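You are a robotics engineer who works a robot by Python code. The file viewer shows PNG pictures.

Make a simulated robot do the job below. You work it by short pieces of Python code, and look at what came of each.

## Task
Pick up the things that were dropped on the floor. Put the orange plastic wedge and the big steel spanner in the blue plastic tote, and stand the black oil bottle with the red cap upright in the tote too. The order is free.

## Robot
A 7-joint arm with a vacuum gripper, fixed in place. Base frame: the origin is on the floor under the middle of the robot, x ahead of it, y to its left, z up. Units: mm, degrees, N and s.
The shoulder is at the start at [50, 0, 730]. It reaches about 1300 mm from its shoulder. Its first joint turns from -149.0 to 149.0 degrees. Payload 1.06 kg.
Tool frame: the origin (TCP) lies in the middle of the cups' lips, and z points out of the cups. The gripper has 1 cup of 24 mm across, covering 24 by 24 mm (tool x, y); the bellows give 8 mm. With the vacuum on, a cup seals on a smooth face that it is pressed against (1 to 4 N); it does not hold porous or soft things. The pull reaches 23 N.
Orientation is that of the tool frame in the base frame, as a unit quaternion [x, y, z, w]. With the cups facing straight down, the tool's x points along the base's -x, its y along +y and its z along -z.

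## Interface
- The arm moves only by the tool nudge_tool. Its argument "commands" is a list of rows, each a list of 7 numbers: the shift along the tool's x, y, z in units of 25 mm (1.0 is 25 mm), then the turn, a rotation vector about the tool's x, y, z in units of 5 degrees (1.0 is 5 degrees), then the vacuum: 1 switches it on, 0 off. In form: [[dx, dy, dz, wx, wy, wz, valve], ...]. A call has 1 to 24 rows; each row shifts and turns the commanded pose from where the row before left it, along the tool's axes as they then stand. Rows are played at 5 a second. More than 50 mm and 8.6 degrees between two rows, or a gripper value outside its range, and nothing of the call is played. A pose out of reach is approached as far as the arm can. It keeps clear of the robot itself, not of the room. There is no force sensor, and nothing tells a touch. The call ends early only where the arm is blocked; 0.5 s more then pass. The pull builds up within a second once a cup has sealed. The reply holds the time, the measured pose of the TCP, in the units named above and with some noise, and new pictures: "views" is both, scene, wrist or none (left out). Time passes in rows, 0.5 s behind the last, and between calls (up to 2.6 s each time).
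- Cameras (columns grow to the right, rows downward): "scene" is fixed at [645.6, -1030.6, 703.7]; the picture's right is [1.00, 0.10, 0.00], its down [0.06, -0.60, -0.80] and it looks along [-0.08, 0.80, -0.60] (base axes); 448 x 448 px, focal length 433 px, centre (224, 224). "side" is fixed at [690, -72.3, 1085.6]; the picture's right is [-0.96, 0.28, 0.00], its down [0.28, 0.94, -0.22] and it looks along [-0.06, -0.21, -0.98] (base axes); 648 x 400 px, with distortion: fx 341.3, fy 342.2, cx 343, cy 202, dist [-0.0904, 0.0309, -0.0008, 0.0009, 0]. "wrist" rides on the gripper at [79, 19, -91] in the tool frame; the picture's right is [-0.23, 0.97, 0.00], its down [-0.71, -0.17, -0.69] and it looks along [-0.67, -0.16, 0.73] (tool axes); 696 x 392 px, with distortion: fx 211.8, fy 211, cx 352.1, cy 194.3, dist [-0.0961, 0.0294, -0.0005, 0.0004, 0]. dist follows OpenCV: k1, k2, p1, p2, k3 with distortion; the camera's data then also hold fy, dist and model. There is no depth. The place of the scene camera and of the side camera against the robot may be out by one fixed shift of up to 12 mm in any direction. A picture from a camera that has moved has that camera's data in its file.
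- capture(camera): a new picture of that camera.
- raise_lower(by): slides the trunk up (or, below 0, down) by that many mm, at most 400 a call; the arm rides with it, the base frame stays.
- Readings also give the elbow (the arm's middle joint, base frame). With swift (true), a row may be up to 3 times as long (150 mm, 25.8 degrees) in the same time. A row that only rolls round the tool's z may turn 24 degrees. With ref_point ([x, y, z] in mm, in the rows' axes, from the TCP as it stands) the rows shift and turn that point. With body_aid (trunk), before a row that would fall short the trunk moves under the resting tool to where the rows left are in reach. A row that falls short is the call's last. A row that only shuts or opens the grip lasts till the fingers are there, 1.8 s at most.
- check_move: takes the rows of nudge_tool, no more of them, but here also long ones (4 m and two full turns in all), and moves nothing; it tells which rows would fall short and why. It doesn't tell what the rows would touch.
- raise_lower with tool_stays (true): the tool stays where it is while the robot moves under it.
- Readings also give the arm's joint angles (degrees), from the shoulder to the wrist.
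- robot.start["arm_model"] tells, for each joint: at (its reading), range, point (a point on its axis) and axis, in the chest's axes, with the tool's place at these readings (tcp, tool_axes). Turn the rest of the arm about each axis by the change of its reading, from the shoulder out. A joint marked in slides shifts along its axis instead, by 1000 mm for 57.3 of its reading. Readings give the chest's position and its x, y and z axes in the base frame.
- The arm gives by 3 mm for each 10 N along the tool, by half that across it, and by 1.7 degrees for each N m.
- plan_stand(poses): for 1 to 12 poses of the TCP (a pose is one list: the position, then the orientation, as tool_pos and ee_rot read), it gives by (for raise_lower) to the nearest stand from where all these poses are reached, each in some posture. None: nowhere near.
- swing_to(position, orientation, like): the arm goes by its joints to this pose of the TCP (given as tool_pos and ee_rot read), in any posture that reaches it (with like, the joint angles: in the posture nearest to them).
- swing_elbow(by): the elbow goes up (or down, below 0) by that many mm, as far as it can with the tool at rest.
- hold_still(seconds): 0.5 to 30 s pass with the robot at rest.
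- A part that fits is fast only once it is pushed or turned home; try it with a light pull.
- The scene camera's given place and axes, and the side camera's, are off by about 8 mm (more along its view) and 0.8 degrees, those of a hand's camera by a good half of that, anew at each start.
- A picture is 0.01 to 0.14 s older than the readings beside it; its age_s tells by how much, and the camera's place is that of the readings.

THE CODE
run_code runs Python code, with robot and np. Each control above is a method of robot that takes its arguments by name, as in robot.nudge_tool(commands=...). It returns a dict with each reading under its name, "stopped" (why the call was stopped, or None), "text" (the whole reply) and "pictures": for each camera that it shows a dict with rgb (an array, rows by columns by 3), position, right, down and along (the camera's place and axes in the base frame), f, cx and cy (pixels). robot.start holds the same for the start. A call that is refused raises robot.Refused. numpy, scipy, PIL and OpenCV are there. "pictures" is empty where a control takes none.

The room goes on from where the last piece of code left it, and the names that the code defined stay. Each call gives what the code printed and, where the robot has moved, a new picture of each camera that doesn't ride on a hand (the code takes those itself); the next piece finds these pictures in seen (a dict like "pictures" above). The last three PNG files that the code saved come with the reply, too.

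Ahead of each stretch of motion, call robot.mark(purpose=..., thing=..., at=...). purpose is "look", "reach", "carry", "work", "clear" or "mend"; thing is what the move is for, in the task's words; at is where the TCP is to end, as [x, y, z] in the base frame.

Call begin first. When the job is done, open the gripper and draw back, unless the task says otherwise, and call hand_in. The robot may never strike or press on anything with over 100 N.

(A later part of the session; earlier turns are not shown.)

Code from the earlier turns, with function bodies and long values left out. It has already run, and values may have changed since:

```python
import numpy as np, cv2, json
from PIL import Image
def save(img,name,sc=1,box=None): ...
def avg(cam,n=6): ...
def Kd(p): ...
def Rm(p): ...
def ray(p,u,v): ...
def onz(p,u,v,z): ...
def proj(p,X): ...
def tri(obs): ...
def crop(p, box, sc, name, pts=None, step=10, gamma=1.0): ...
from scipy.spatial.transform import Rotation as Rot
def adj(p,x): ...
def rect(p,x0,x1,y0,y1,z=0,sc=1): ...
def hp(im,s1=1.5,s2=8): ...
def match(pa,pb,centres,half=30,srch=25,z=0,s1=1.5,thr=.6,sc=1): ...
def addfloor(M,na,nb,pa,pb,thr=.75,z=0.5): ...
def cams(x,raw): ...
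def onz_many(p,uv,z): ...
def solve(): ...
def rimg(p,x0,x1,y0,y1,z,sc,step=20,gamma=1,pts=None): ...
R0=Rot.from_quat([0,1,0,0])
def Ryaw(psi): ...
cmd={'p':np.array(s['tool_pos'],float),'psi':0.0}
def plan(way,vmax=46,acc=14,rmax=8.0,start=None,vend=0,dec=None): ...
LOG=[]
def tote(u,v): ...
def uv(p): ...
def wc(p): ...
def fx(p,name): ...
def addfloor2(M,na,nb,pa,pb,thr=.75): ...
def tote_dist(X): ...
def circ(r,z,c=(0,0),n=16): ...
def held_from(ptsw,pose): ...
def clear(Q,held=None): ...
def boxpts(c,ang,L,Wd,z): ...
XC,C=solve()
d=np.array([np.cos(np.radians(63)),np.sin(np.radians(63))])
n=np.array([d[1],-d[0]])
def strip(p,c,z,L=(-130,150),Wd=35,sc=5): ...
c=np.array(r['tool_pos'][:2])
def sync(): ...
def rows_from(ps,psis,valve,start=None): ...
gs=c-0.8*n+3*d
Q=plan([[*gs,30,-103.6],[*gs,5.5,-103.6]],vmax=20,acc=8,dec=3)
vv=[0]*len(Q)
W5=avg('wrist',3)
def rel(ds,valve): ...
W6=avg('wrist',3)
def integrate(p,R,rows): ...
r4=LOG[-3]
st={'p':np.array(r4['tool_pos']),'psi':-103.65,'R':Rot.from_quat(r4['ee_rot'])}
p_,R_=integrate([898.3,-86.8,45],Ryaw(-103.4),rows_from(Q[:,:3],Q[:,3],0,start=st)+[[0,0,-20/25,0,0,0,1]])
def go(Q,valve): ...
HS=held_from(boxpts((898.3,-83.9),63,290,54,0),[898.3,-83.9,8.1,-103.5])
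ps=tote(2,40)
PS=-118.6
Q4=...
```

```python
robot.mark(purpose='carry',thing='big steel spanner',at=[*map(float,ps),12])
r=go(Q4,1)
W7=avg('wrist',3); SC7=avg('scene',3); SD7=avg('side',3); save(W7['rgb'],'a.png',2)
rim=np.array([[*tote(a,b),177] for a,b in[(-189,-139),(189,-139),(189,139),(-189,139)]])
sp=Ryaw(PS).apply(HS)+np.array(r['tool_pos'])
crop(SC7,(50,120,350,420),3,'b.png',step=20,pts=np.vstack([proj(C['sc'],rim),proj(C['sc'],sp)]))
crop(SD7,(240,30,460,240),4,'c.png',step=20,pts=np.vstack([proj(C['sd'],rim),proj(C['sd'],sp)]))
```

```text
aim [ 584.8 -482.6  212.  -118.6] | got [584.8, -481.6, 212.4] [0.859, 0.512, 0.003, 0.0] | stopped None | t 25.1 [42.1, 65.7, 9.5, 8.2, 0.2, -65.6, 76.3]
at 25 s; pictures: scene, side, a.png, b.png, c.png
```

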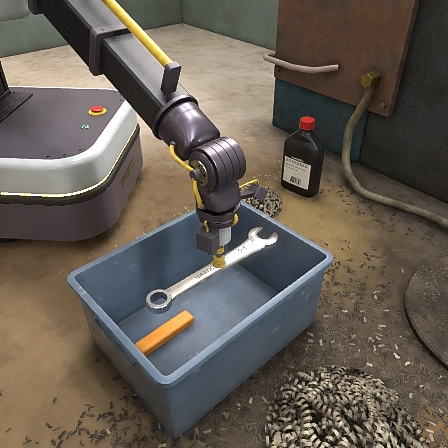

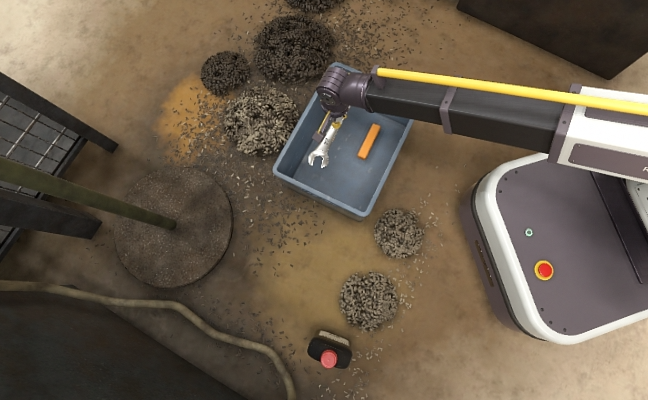

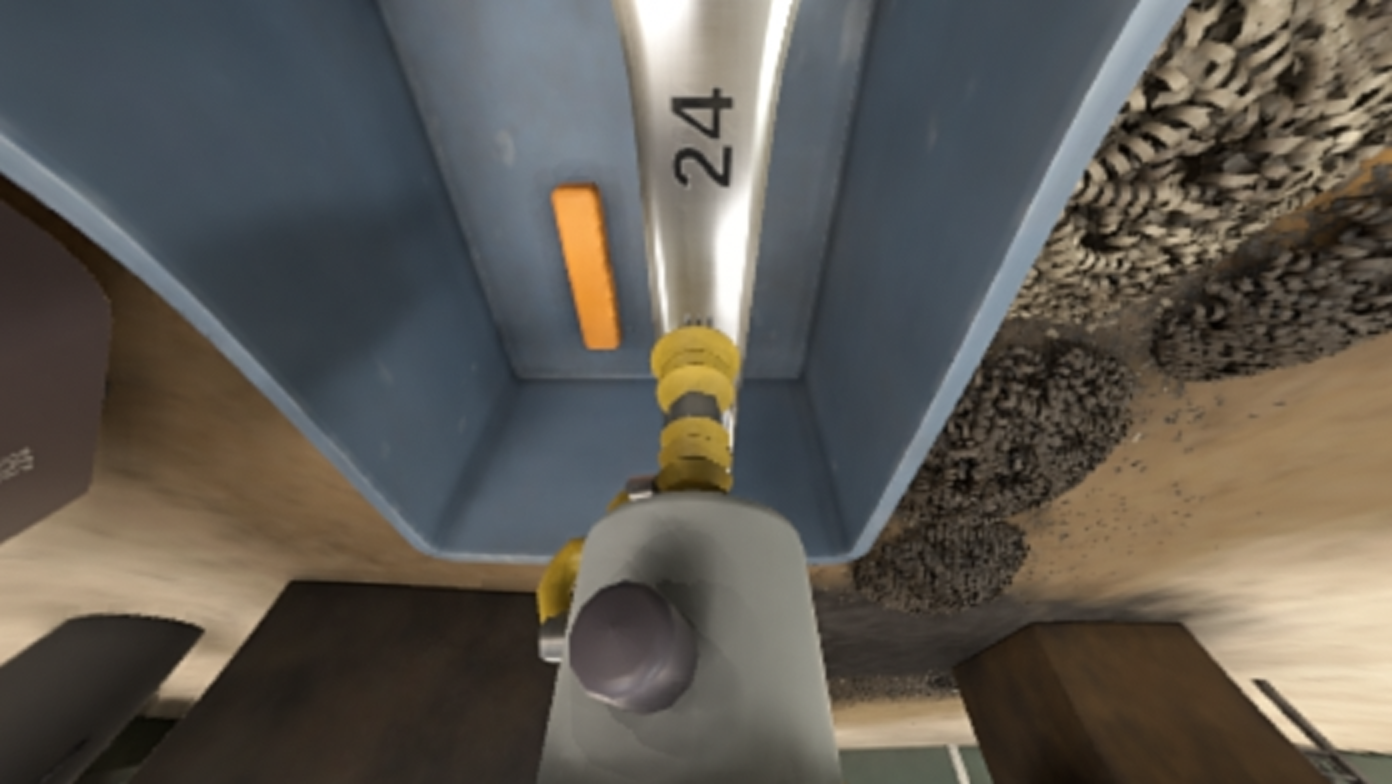

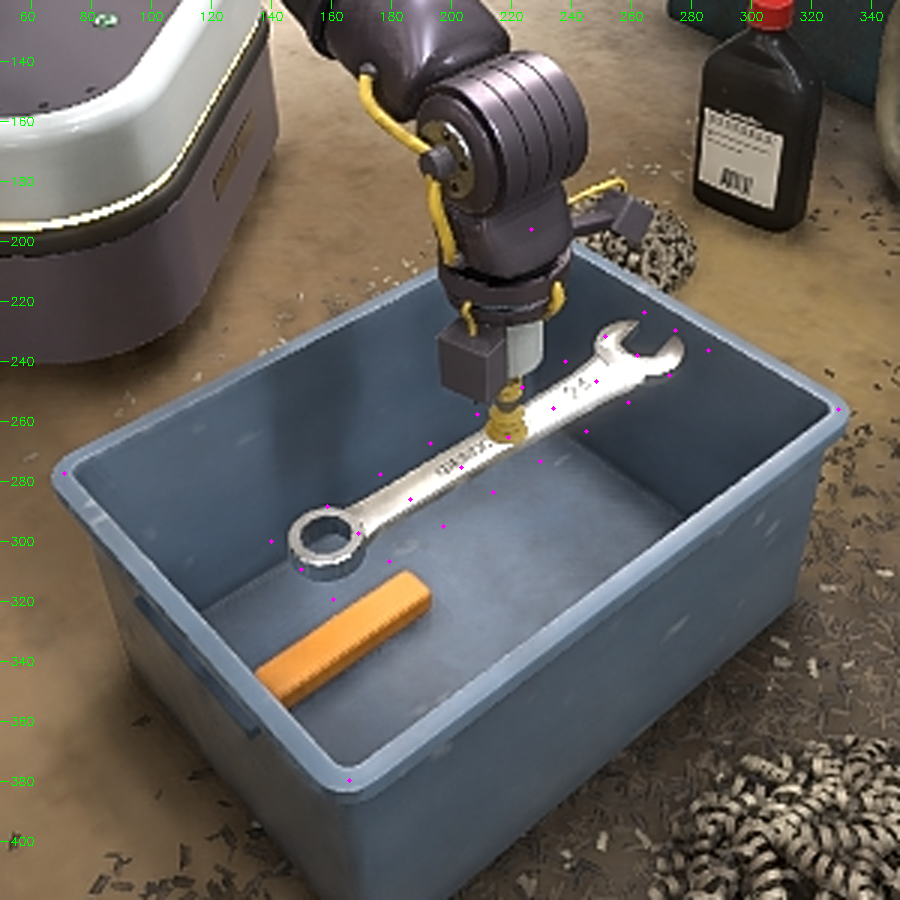

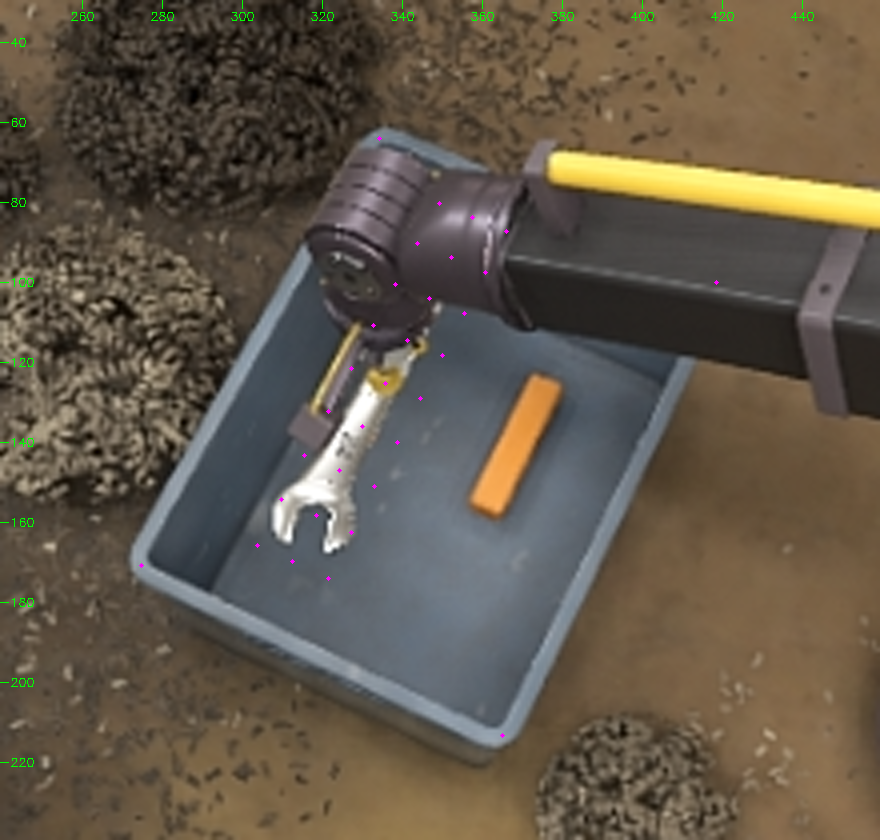

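```python
ps=tote(3,46)
robot.mark(purpose='carry',thing='big steel spanner',at=[*map(float,ps),12])
Q5=plan([[*ps,170,PS],[*ps,12,PS]],vmax=38,acc=10,dec=5); print(Q5[:,2].round()); clear(Q5,HS)
r=go(Q5,1)
W8=avg('wrist',3); SC8=avg('scene',4); SD8=avg('side',4); save(W8['rgb'],'a.png',2)
```

```text
[206. 192. 168. 135. 103.  76.  54.  37.  24.  16.  12.]
tool-tote 23 [ 590. -486.   12. -119.]
held-tote 32 [ 590. -486.   12. -119.]
aim [ 589.9 -485.9   12.  -118.6] | got [590.4, -487.1, 14.3] [0.859, 0.512, 0.004, 0.0] | stopped None | t 27.5 [42.1, 54.3, 12.5, 11.3, 0.4, -54.1, 76.1]
at 28 s; pictures: scene, side, a.png
```

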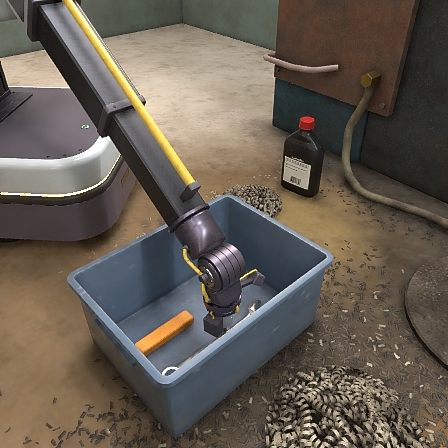

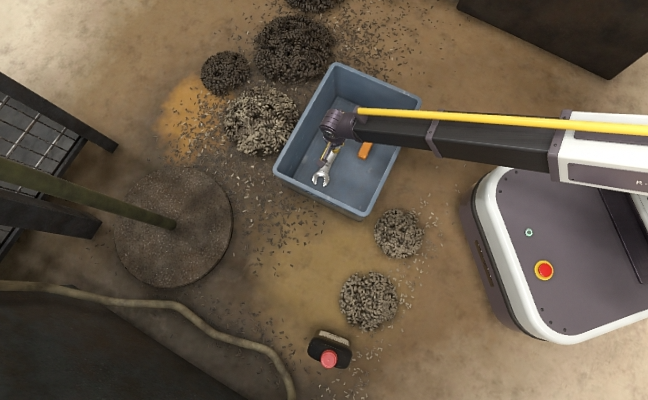

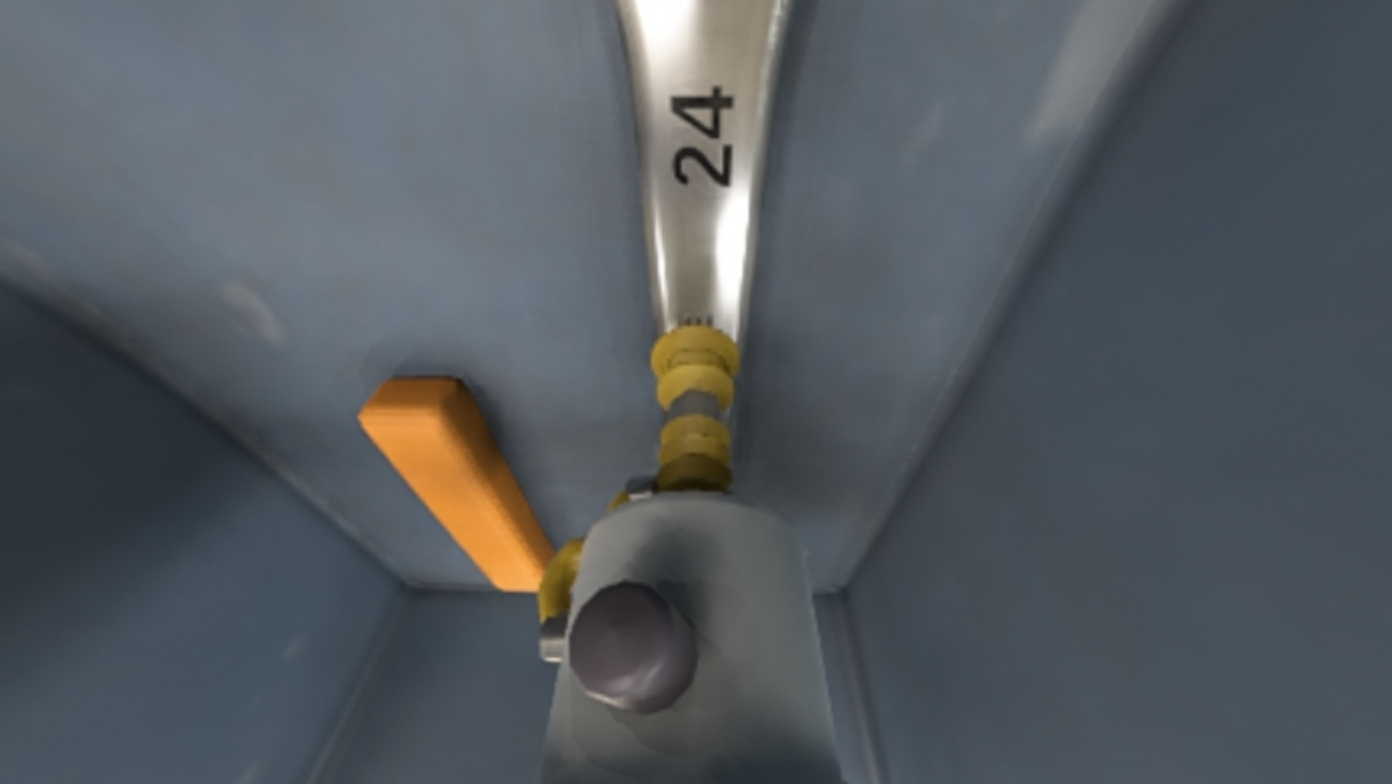

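```python
sc8=fx(SC8,'sc'); sd8=fx(SD8,'sd')
X,e=tri([(sc8,306.6,119),(sd8,328,359.6)]); print(X,e)
Image.fromarray(np.hstack([rimg(p,700,850,20,170,226,4,step=10,gamma=.7,pts=circ(17,226,X[:2],24)) for p in(sc8,sd8)])).save('a.png')
Image.fromarray(np.hstack([rimg(sd8,690,860,10,180,160,4,step=10,gamma=.6,pts=[X]),rimg(sc8,690,860,10,180,0,4,step=10,gamma=.6,pts=[X])])).save('b.png')
crop(SC8,(290,108,325,140),22,'c.png',step=5,pts=proj(sc8,circ(17,226,X[:2],24)))
```

```text
[773.04732308  97.10247961 226.02299578] [0.8, 0.8]
at 28 s; pictures: a.png, b.png, c.png
```

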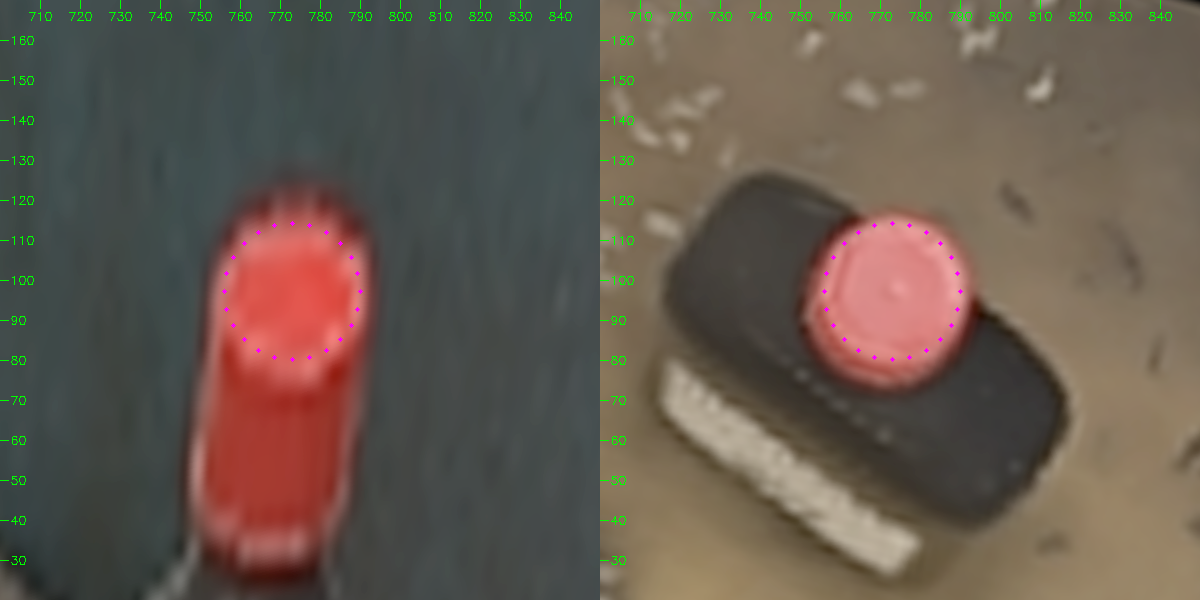

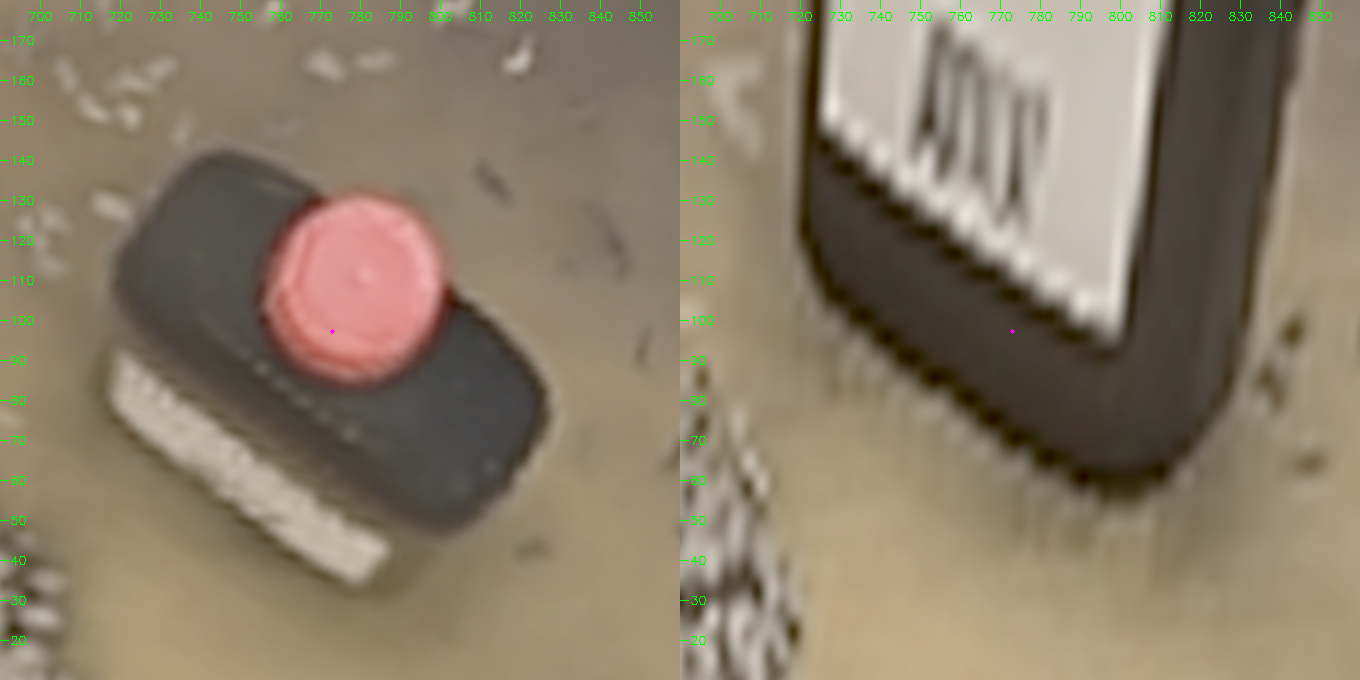

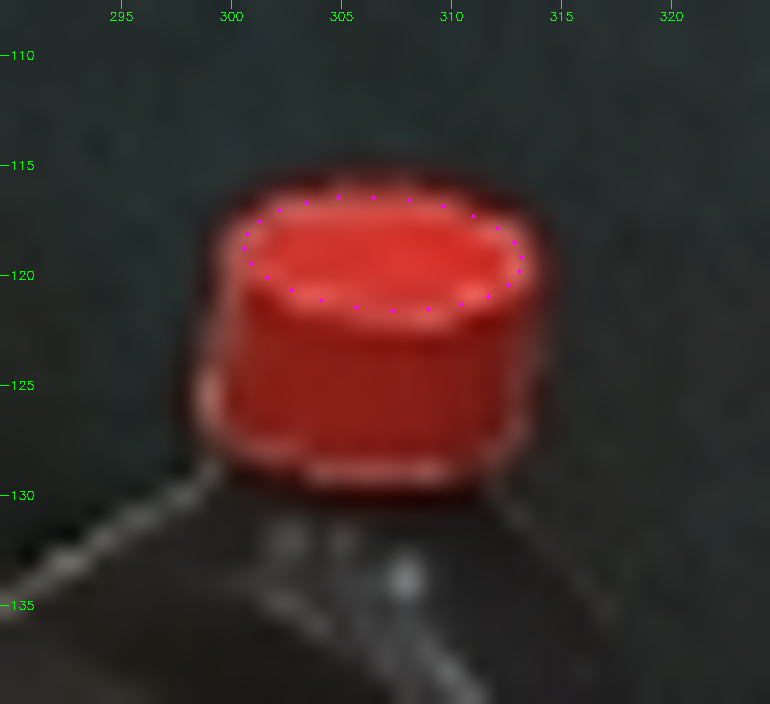

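```python
cb=np.array([773.3,97.5])
robot.mark(purpose='clear',thing='big steel spanner',at=[*map(float,ps),15])
r=go([[*ps,12,PS],[*ps,15,PS]],0)
Q6=plan([[*ps,150,PS],[*(ps+[12,38]),275,PS],[*(cb+[-12,-38]),305,PS],[*cb,262,PS]],vmax=48,acc=14,dec=10)
print(len(Q6)); print(np.c_[Q6,uv(Q6)].round()); clear(Q6)
robot.mark(purpose='reach',thing='black oil bottle with the red cap',at=[*map(float,cb),222])
r=go(Q6,0)
W9=avg('wrist',4); SC9=avg('scene',3); SD9=avg('side',3); save(W9['rgb'],'a.png',2)
Image.fromarray(np.hstack([rimg(p,720,830,40,150,226,5,step=10,gamma=.7,pts=circ(12,226,r['tool_pos'][:2],24)) for p in(wc(W9),fx(SC9,'sc'))])).save('b.png')
```

```text
aim [ 589.9 -485.9   15.  -118.6] | got [589.3, -486.5, 15.9] [0.859, 0.512, 0.0, 0.0] | stopped None | t 28.6 [42.0, 54.3, 12.5, 11.3, -0.1, -54.4, 76.4]
21
[[ 590. -486.   24. -119.    3.   46.]
 [ 590. -486.   47. -119.    3.   46.]
 [ 590. -485.   83. -119.    4.   45.]
 [ 591. -481.  130. -119.    7.   44.]
 [ 593. -475.  177. -119.   13.   41.]
 [ 597. -462.  223. -119.   26.   36.]
 [ 609. -425.  250. -119.   61.   19.]
 [ 623. -382.  265. -119.  102.    0.]
 [ 637. -338.  275. -119.  144.  -19.]
 [ 651. -292.  281. -119.  187.  -39.]
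 [ 665. -247.  286. -119.  230.  -59.]
 [ 679. -202.  290. -119.  273.  -79.]
 [ 694. -156.  292. -119.  317.  -99.]
 [ 708. -111.  294. -119.  360. -119.]
 [ 722.  -65.  294. -119.  403. -139.]
 [ 736.  -20.  292. -119.  447. -160.]
 [ 750.   23.  288. -119.  487. -178.]
 [ 761.   57.  282. -119.  519. -193.]
 [ 768.   80.  274. -119.  541. -203.]
 [ 772.   93.  266. -119.  554. -209.]
 [ 773.   98.  262. -119.  558. -211.]]
tool-tote 23 [ 590. -486.   15. -119.]
aim [ 773.3   97.5  262.  -118.6] | got [771.5, 98.1, 261.1] [0.86, 0.511, -0.001, 0.0] | stopped None | t 33.3 [-7.7, 69.3, 9.1, 8.1, 0.0, -69.4, 126.2]
at 33 s; pictures: scene, side, a.png, b.png
```

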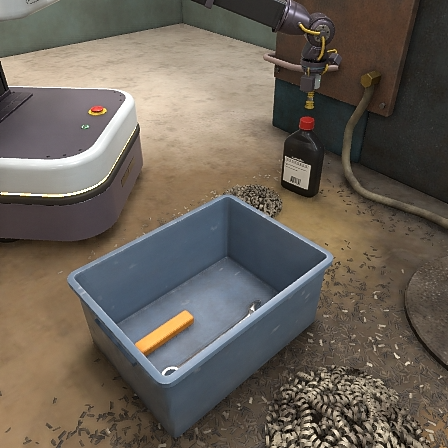

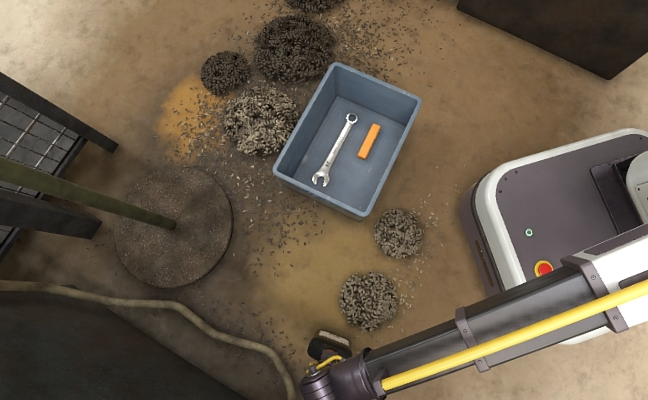

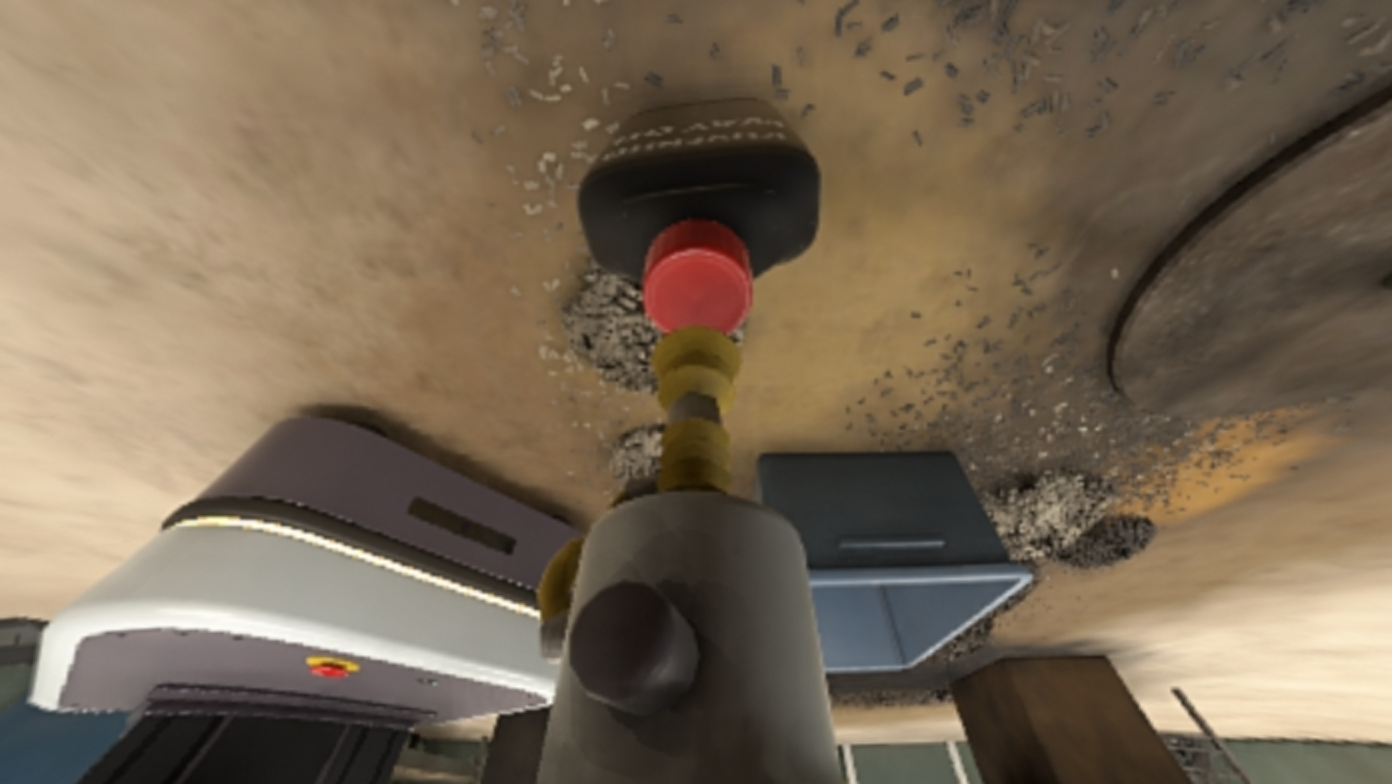

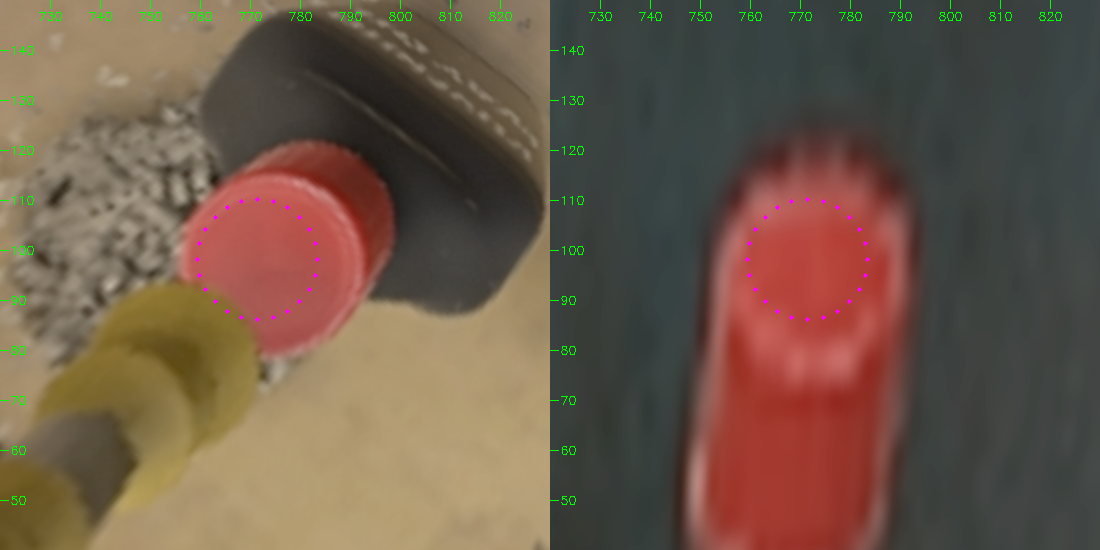

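```python
cb=np.array([774.4,97.3])
robot.mark(purpose='reach',thing='black oil bottle with the red cap',at=[*map(float,cb),221.5])
Q=plan([[*cb,248,PS],[*cb,221.5,PS]],vmax=20,acc=8,dec=3); print(Q.round(1))
vv=[0]*len(Q); vv[-1]=1
r=go(np.vstack([Q,Q[-1:],Q[-1:]]),vv+[1,1])
W10=avg('wrist',3); save(W10['rgb'],'a.png',2); crop(W10,(300,120,400,250),7,'b.png')
```

```text
[[ 773.6   97.4  257.7 -118.6]
 [ 774.1   97.4  246.3 -118.6]
 [ 774.3   97.3  235.8 -118.6]
 [ 774.4   97.3  228.1 -118.6]
 [ 774.4   97.3  223.4 -118.6]
 [ 774.4   97.3  221.5 -118.6]]
aim [ 774.4   97.3  221.5 -118.6] | got [774.6, 96.4, 222.9] [0.859, 0.512, 0.0, 0.0] | stopped None | t 35.0 [-7.6, 66.7, 9.5, 8.6, 0.0, -66.8, 126.0]
at 35 s; pictures: scene, side, a.png, b.png
```

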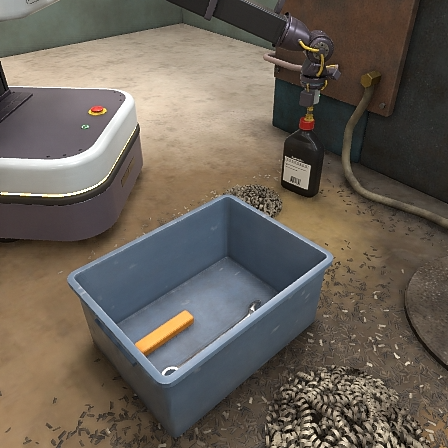

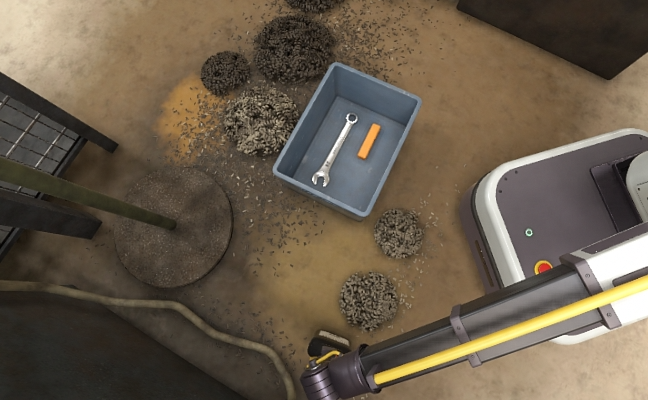

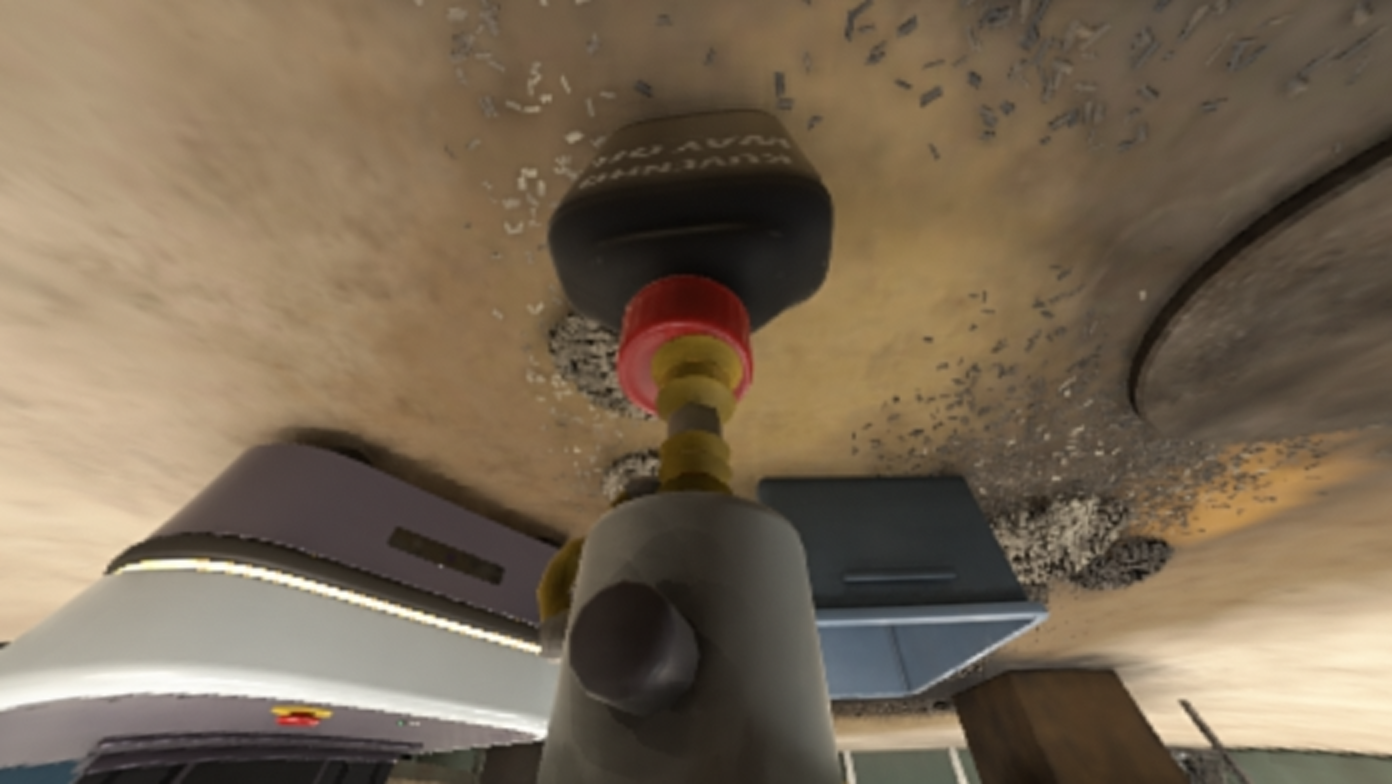

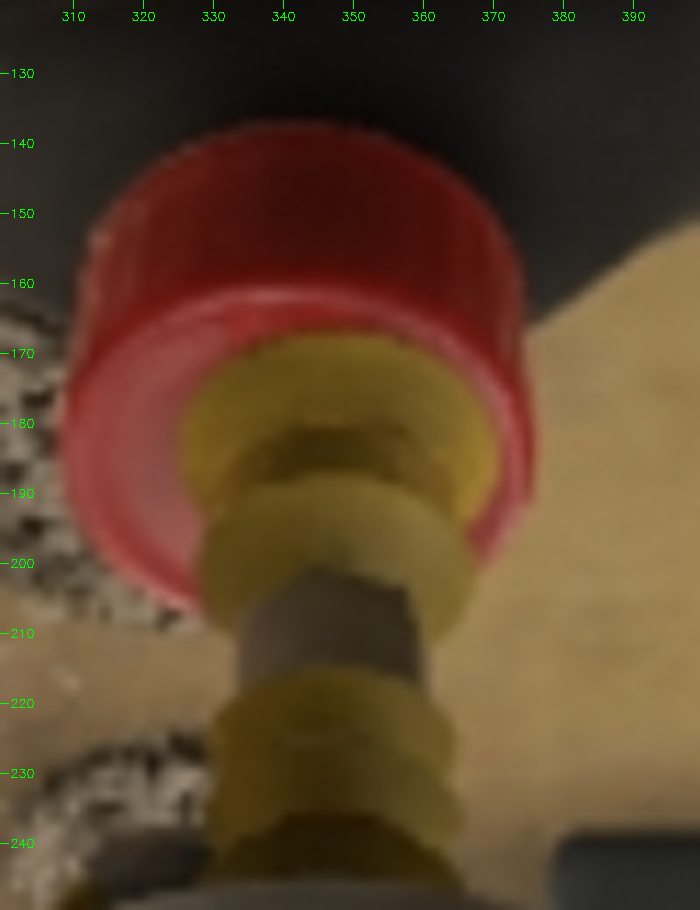

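```python
pb=tote(85,-52)
robot.mark(purpose='carry',thing='black oil bottle with the red cap',at=[*map(float,pb),228])
r=go([[*cb,z,PS] for z in(224,229,236,242,245)],1)
W11=avg('wrist',3); SC11=avg('scene',3); save(W11['rgb'],'a.png',2); crop(W11,(300,120,400,250),7,'b.png')
Image.fromarray(np.hstack([cv2.resize(p['rgb'][80:210,265:345],None,fx=6,fy=6,interpolation=cv2.INTER_CUBIC) for p in(SC9,SC11)])).save('c.png')
```

```text
aim [ 774.4   97.3  245.  -118.6] | got [773.3, 98.3, 244.8] [0.859, 0.512, 0.0, 0.0] | stopped None | t 36.3 [-7.7, 68.2, 9.2, 8.3, 0.0, -68.2, 126.1]
at 36 s; pictures: scene, side, a.png, b.png, c.png
```

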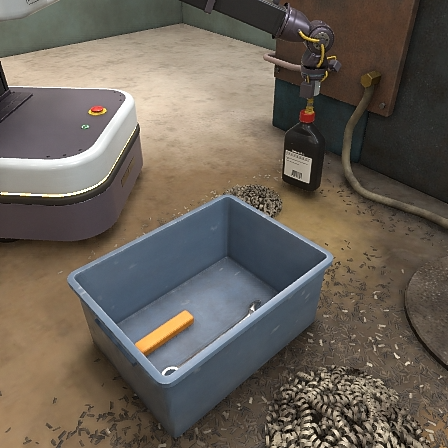

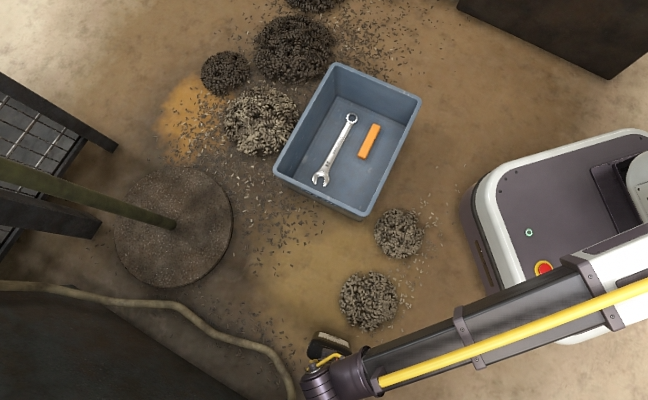

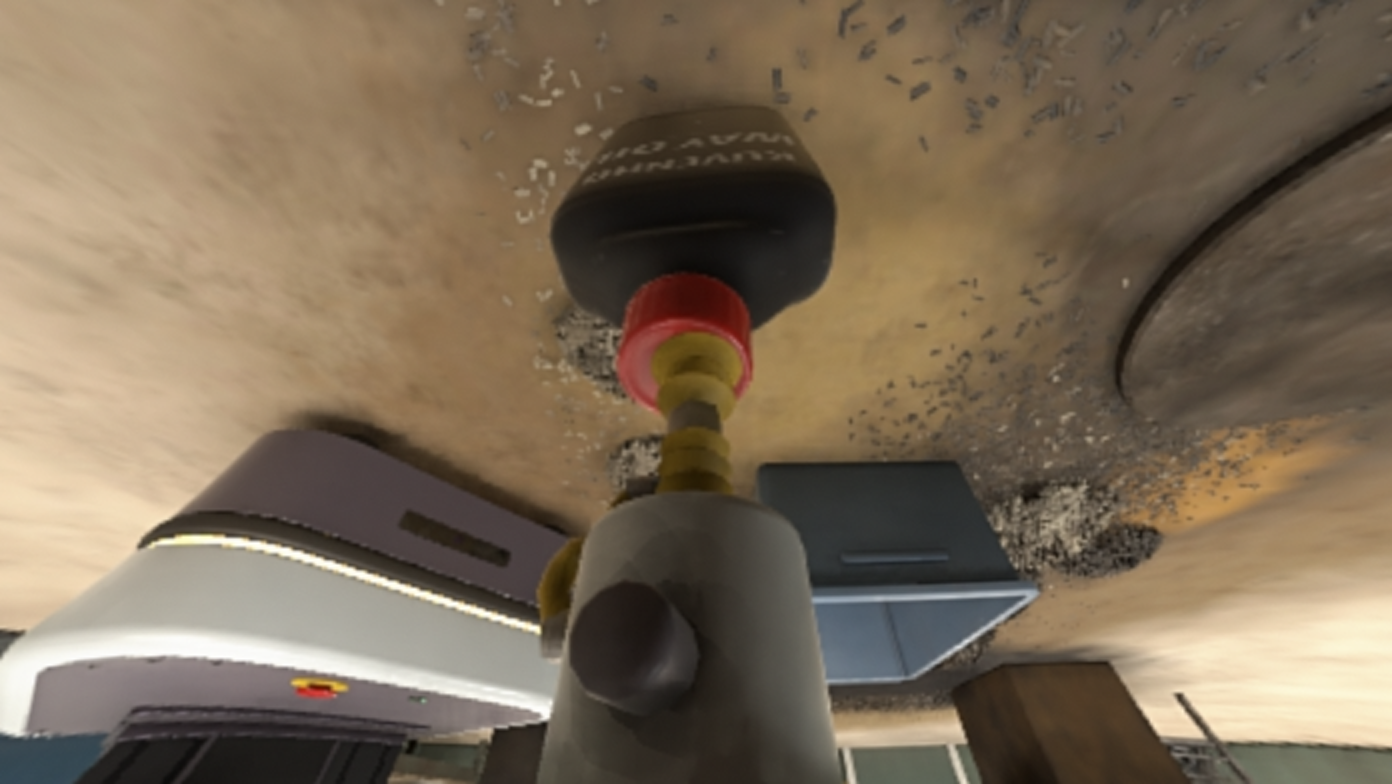

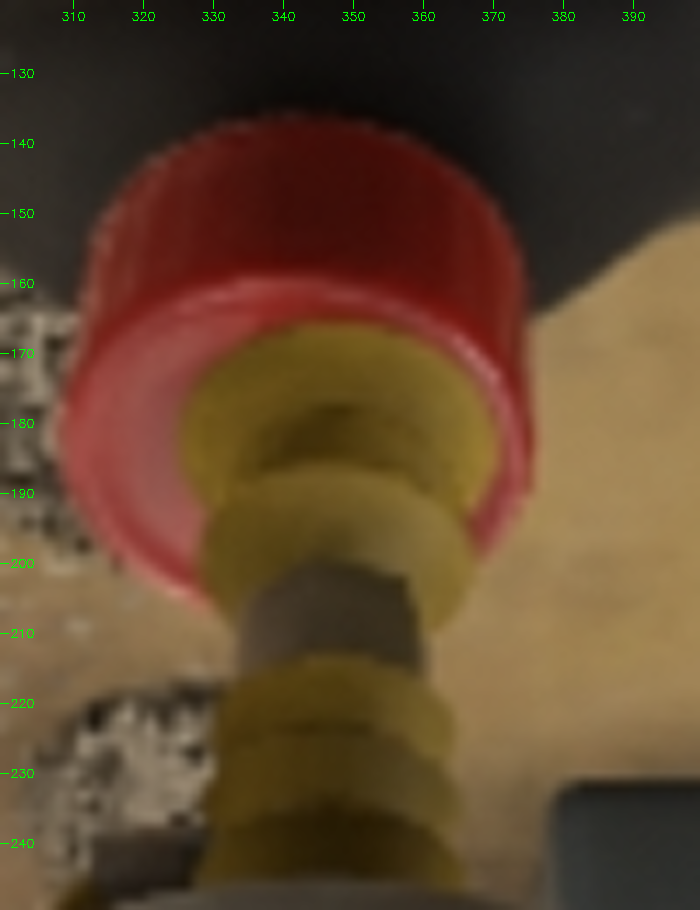

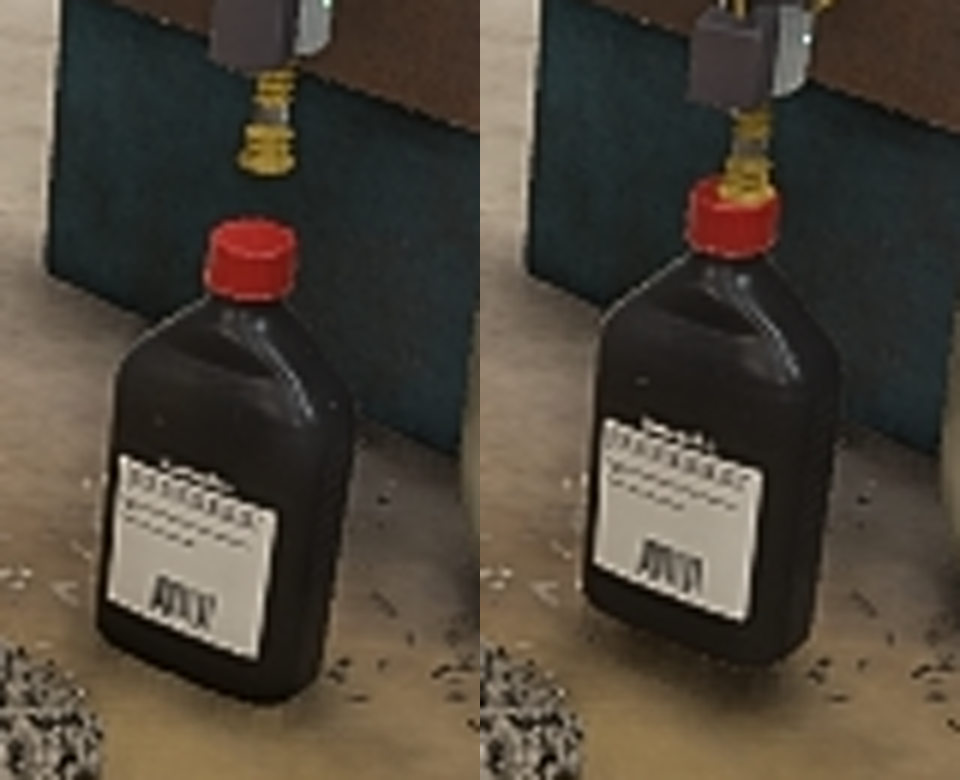

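```python
HB=held_from(np.vstack([boxpts((772,98),-36,114,64,z) for z in(0,80,160)]),[774.6,96.4,223,PS])
PB=-35.0
Q7=plan([[*cb,330,PS],[*(cb+[-22,-50]),462,PS+14],[*(pb+[18,42]),462,PB-4],[*pb,432,PB]],vmax=39,acc=7,dec=7)
print(len(Q7)); print(np.c_[Q7,uv(Q7)].round()); clear(Q7,HB)
print('max accel mm/row2',np.linalg.norm(np.diff(np.vstack([cmd['p'],cmd['p'],Q7[:,:3],Q7[-1,:3]]),2,axis=0),axis=1).max())
print(robot.check_move(commands=rows_from(Q7[:,:3],Q7[:,3],1)[:24])['text'])
```

```text
22
[[ 774.   97.  250. -119.  559. -210.]
 [ 774.   97.  261. -119.  558. -210.]
 [ 774.   96.  280. -118.  557. -210.]
 [ 773.   94.  305. -118.  555. -209.]
 [ 771.   89.  337. -116.  550. -207.]
 [ 767.   80.  374. -114.  540. -204.]
 [ 760.   65.  409. -110.  525. -199.]
 [ 748.   37.  433. -104.  496. -189.]
 [ 733.    4.  447.  -97.  462. -178.]
 [ 718.  -31.  455.  -91.  426. -166.]
 [ 702.  -66.  459.  -84.  389. -154.]
 [ 686. -102.  461.  -78.  352. -141.]
 [ 671. -137.  462.  -71.  315. -129.]
 [ 655. -173.  462.  -65.  278. -117.]
 [ 639. -208.  461.  -59.  241. -104.]
 [ 623. -244.  458.  -53.  204.  -92.]
 [ 608. -279.  455.  -47.  168.  -80.]
 [ 595. -308.  450.  -42.  138.  -70.]
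 [ 585. -331.  445.  -39.  115.  -62.]
 [ 578. -347.  439.  -36.   98.  -57.]
 [ 574. -356.  434.  -35.   89.  -53.]
 [ 573. -359.  432.  -35.   85.  -52.]]
tool-tote 260 [ 573. -359.  432.  -35.]
held-tote 43 [ 584. -332.  444.  -38.]
max accel mm/row2 18.501485320659864
every row is in reach
at 36 s; pictures: scene, side
```

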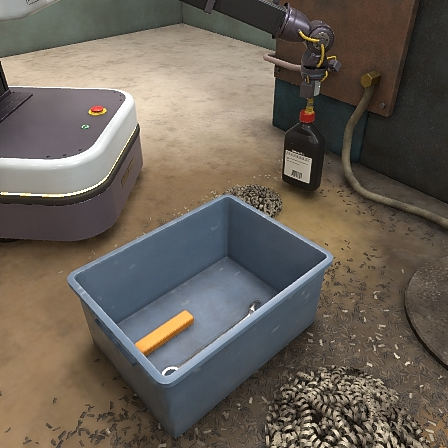

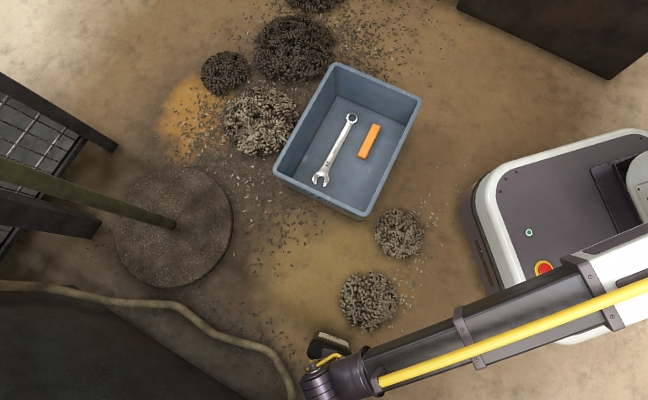

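```python
Q7=plan([[*(cb+[-3,-8]),468,PS+4],[*(pb+[30,70]),468,PB-8],[*pb,432,PB]],vmax=36,acc=6.5,dec=6.5)
print(len(Q7)); print(np.c_[Q7,uv(Q7)].round()); clear(Q7,HB)
am=np.linalg.norm(np.diff(np.vstack([cmd['p'],cmd['p'],Q7[:,:3],Q7[-1,:3]]),2,axis=0),axis=1).max(); print('max accel',am)
md=min(tote_dist(Ryaw(q[3]).apply(HB)+q[:3]).min() for q in Q7)
assert len(Q7)<=24 and am<12 and md>30
robot.mark(purpose='carry',thing='black oil bottle with the red cap',at=[*map(float,pb),227])
r=go(Q7,1)
W12=avg('wrist',3); SC12=avg('scene',3); SD12=avg('side',3); save(W12['rgb'],'a.png',2)
```

```text
23
[[ 774.   97.  250. -119.  558. -210.]
 [ 774.   96.  261. -118.  558. -210.]
 [ 773.   95.  279. -118.  556. -209.]
 [ 772.   92.  303. -117.  553. -208.]
 [ 769.   85.  333. -115.  546. -206.]
 [ 764.   73.  366. -113.  534. -202.]
 [ 756.   56.  397. -109.  516. -196.]
 [ 747.   34.  423. -105.  493. -188.]
 [ 735.    7.  443.  -99.  465. -179.]
 [ 721.  -24.  457.  -93.  433. -168.]
 [ 707.  -55.  465.  -87.  400. -157.]
 [ 692.  -88.  468.  -81.  366. -146.]
 [ 678. -121.  468.  -75.  332. -135.]
 [ 663. -154.  467.  -69.  298. -124.]
 [ 649. -186.  466.  -63.  264. -112.]
 [ 634. -219.  463.  -57.  230. -101.]
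 [ 620. -252.  460.  -51.  196.  -90.]
 [ 606. -284.  455.  -46.  163.  -78.]
 [ 594. -311.  449.  -42.  135.  -69.]
 [ 585. -332.  443.  -39.  113.  -62.]
 [ 578. -347.  438.  -37.   98.  -56.]
 [ 574. -356.  434.  -35.   89.  -53.]
 [ 573. -359.  432.  -35.   85.  -52.]]
tool-tote 260 [ 573. -359.  432.  -35.]
held-tote 42 [ 584. -333.  443.  -38.]
max accel 7.897643027660132
aim [ 572.6 -359.3  432.   -35. ] | got [572.1, -357.7, 433.1] [0.301, 0.954, -0.002, 0.002] | stopped None | t 41.3 [34.3, 80.6, 5.0, 4.2, -0.2, -80.4, 0.8]
at 41 s; pictures: scene, side, a.png
```

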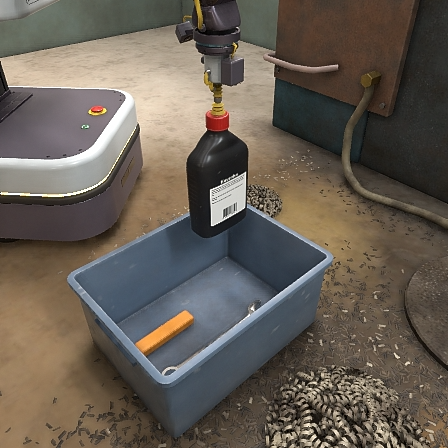

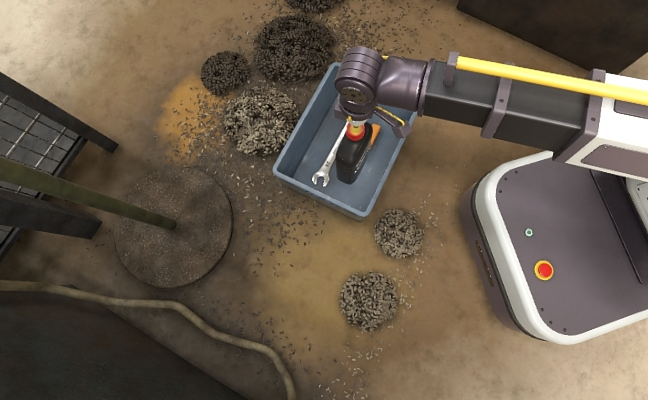

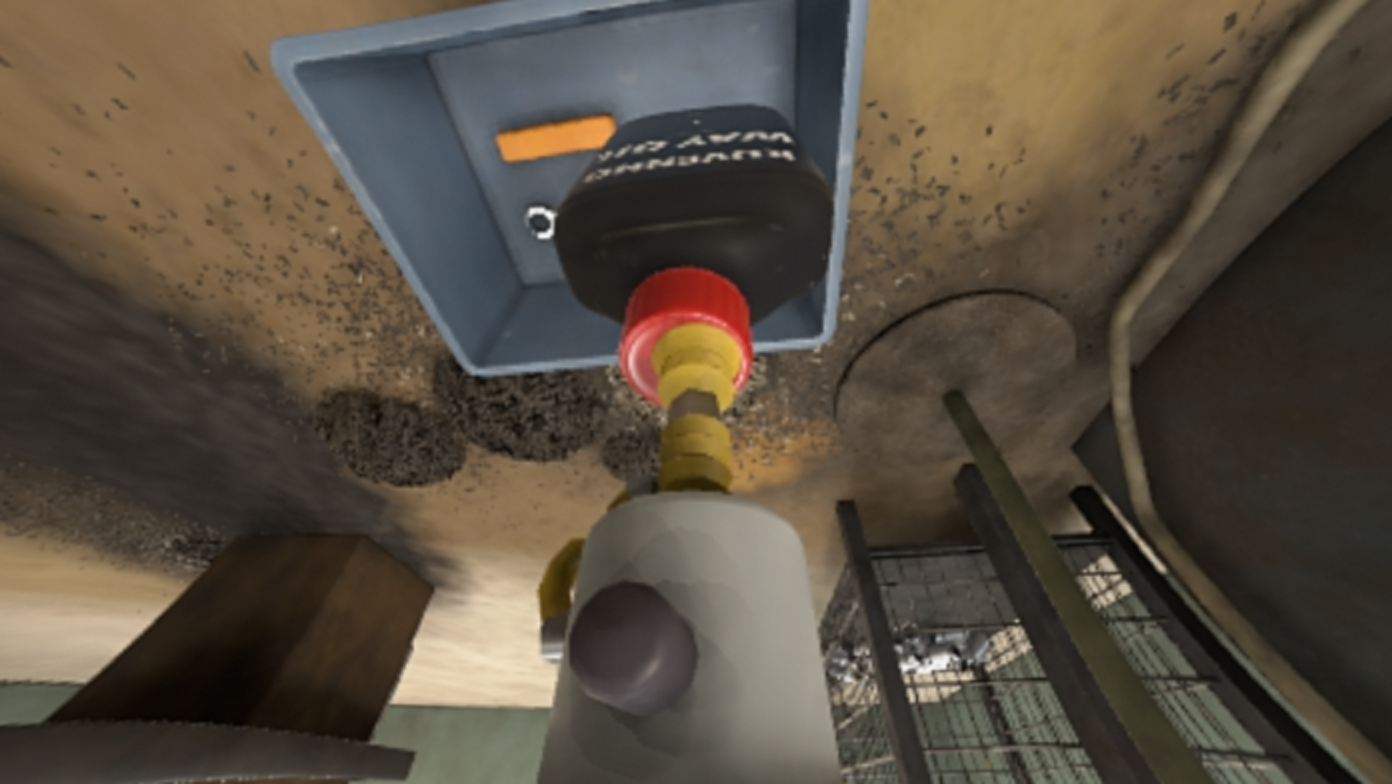

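```python
pb=tote(86,-51)
Q8=plan([[*pb,400,PB],[*pb,228,PB]],vmax=34,acc=8,dec=4); print(Q8[:,2].round()); clear(Q8,HB)
robot.mark(purpose='carry',thing='black oil bottle with the red cap',at=[*map(float,pb),228])
r=go(Q8,1)
W13=avg('wrist',3); SC13=avg('scene',3); SD13=avg('side',3); save(W13['rgb'],'a.png',2); crop(W13,(300,120,400,250),7,'b.png')
fp=Ryaw(PB).apply(HB)+np.array([*r['tool_pos'][:2],227])
crop(SC13,(150,150,300,340),5,'c.png',pts=proj(C['sc'],fp[:27]),gamma=.7)
```

```text
[428. 417. 399. 375. 346. 319. 296. 276. 260. 247. 237. 231. 228.]
tool-tote 82 [ 574. -359.  228.  -35.]
held-tote 40 [ 574. -359.  228.  -35.]
aim [ 574.1 -359.3  228.   -35. ] | got [574.1, -359.8, 231.2] [0.302, 0.953, -0.002, 0.001] | stopped None | t 44.3 [34.4, 64.2, 6.8, 6.1, -0.1, -64.0, 0.7]
at 44 s; pictures: scene, side, a.png, b.png, c.png
```

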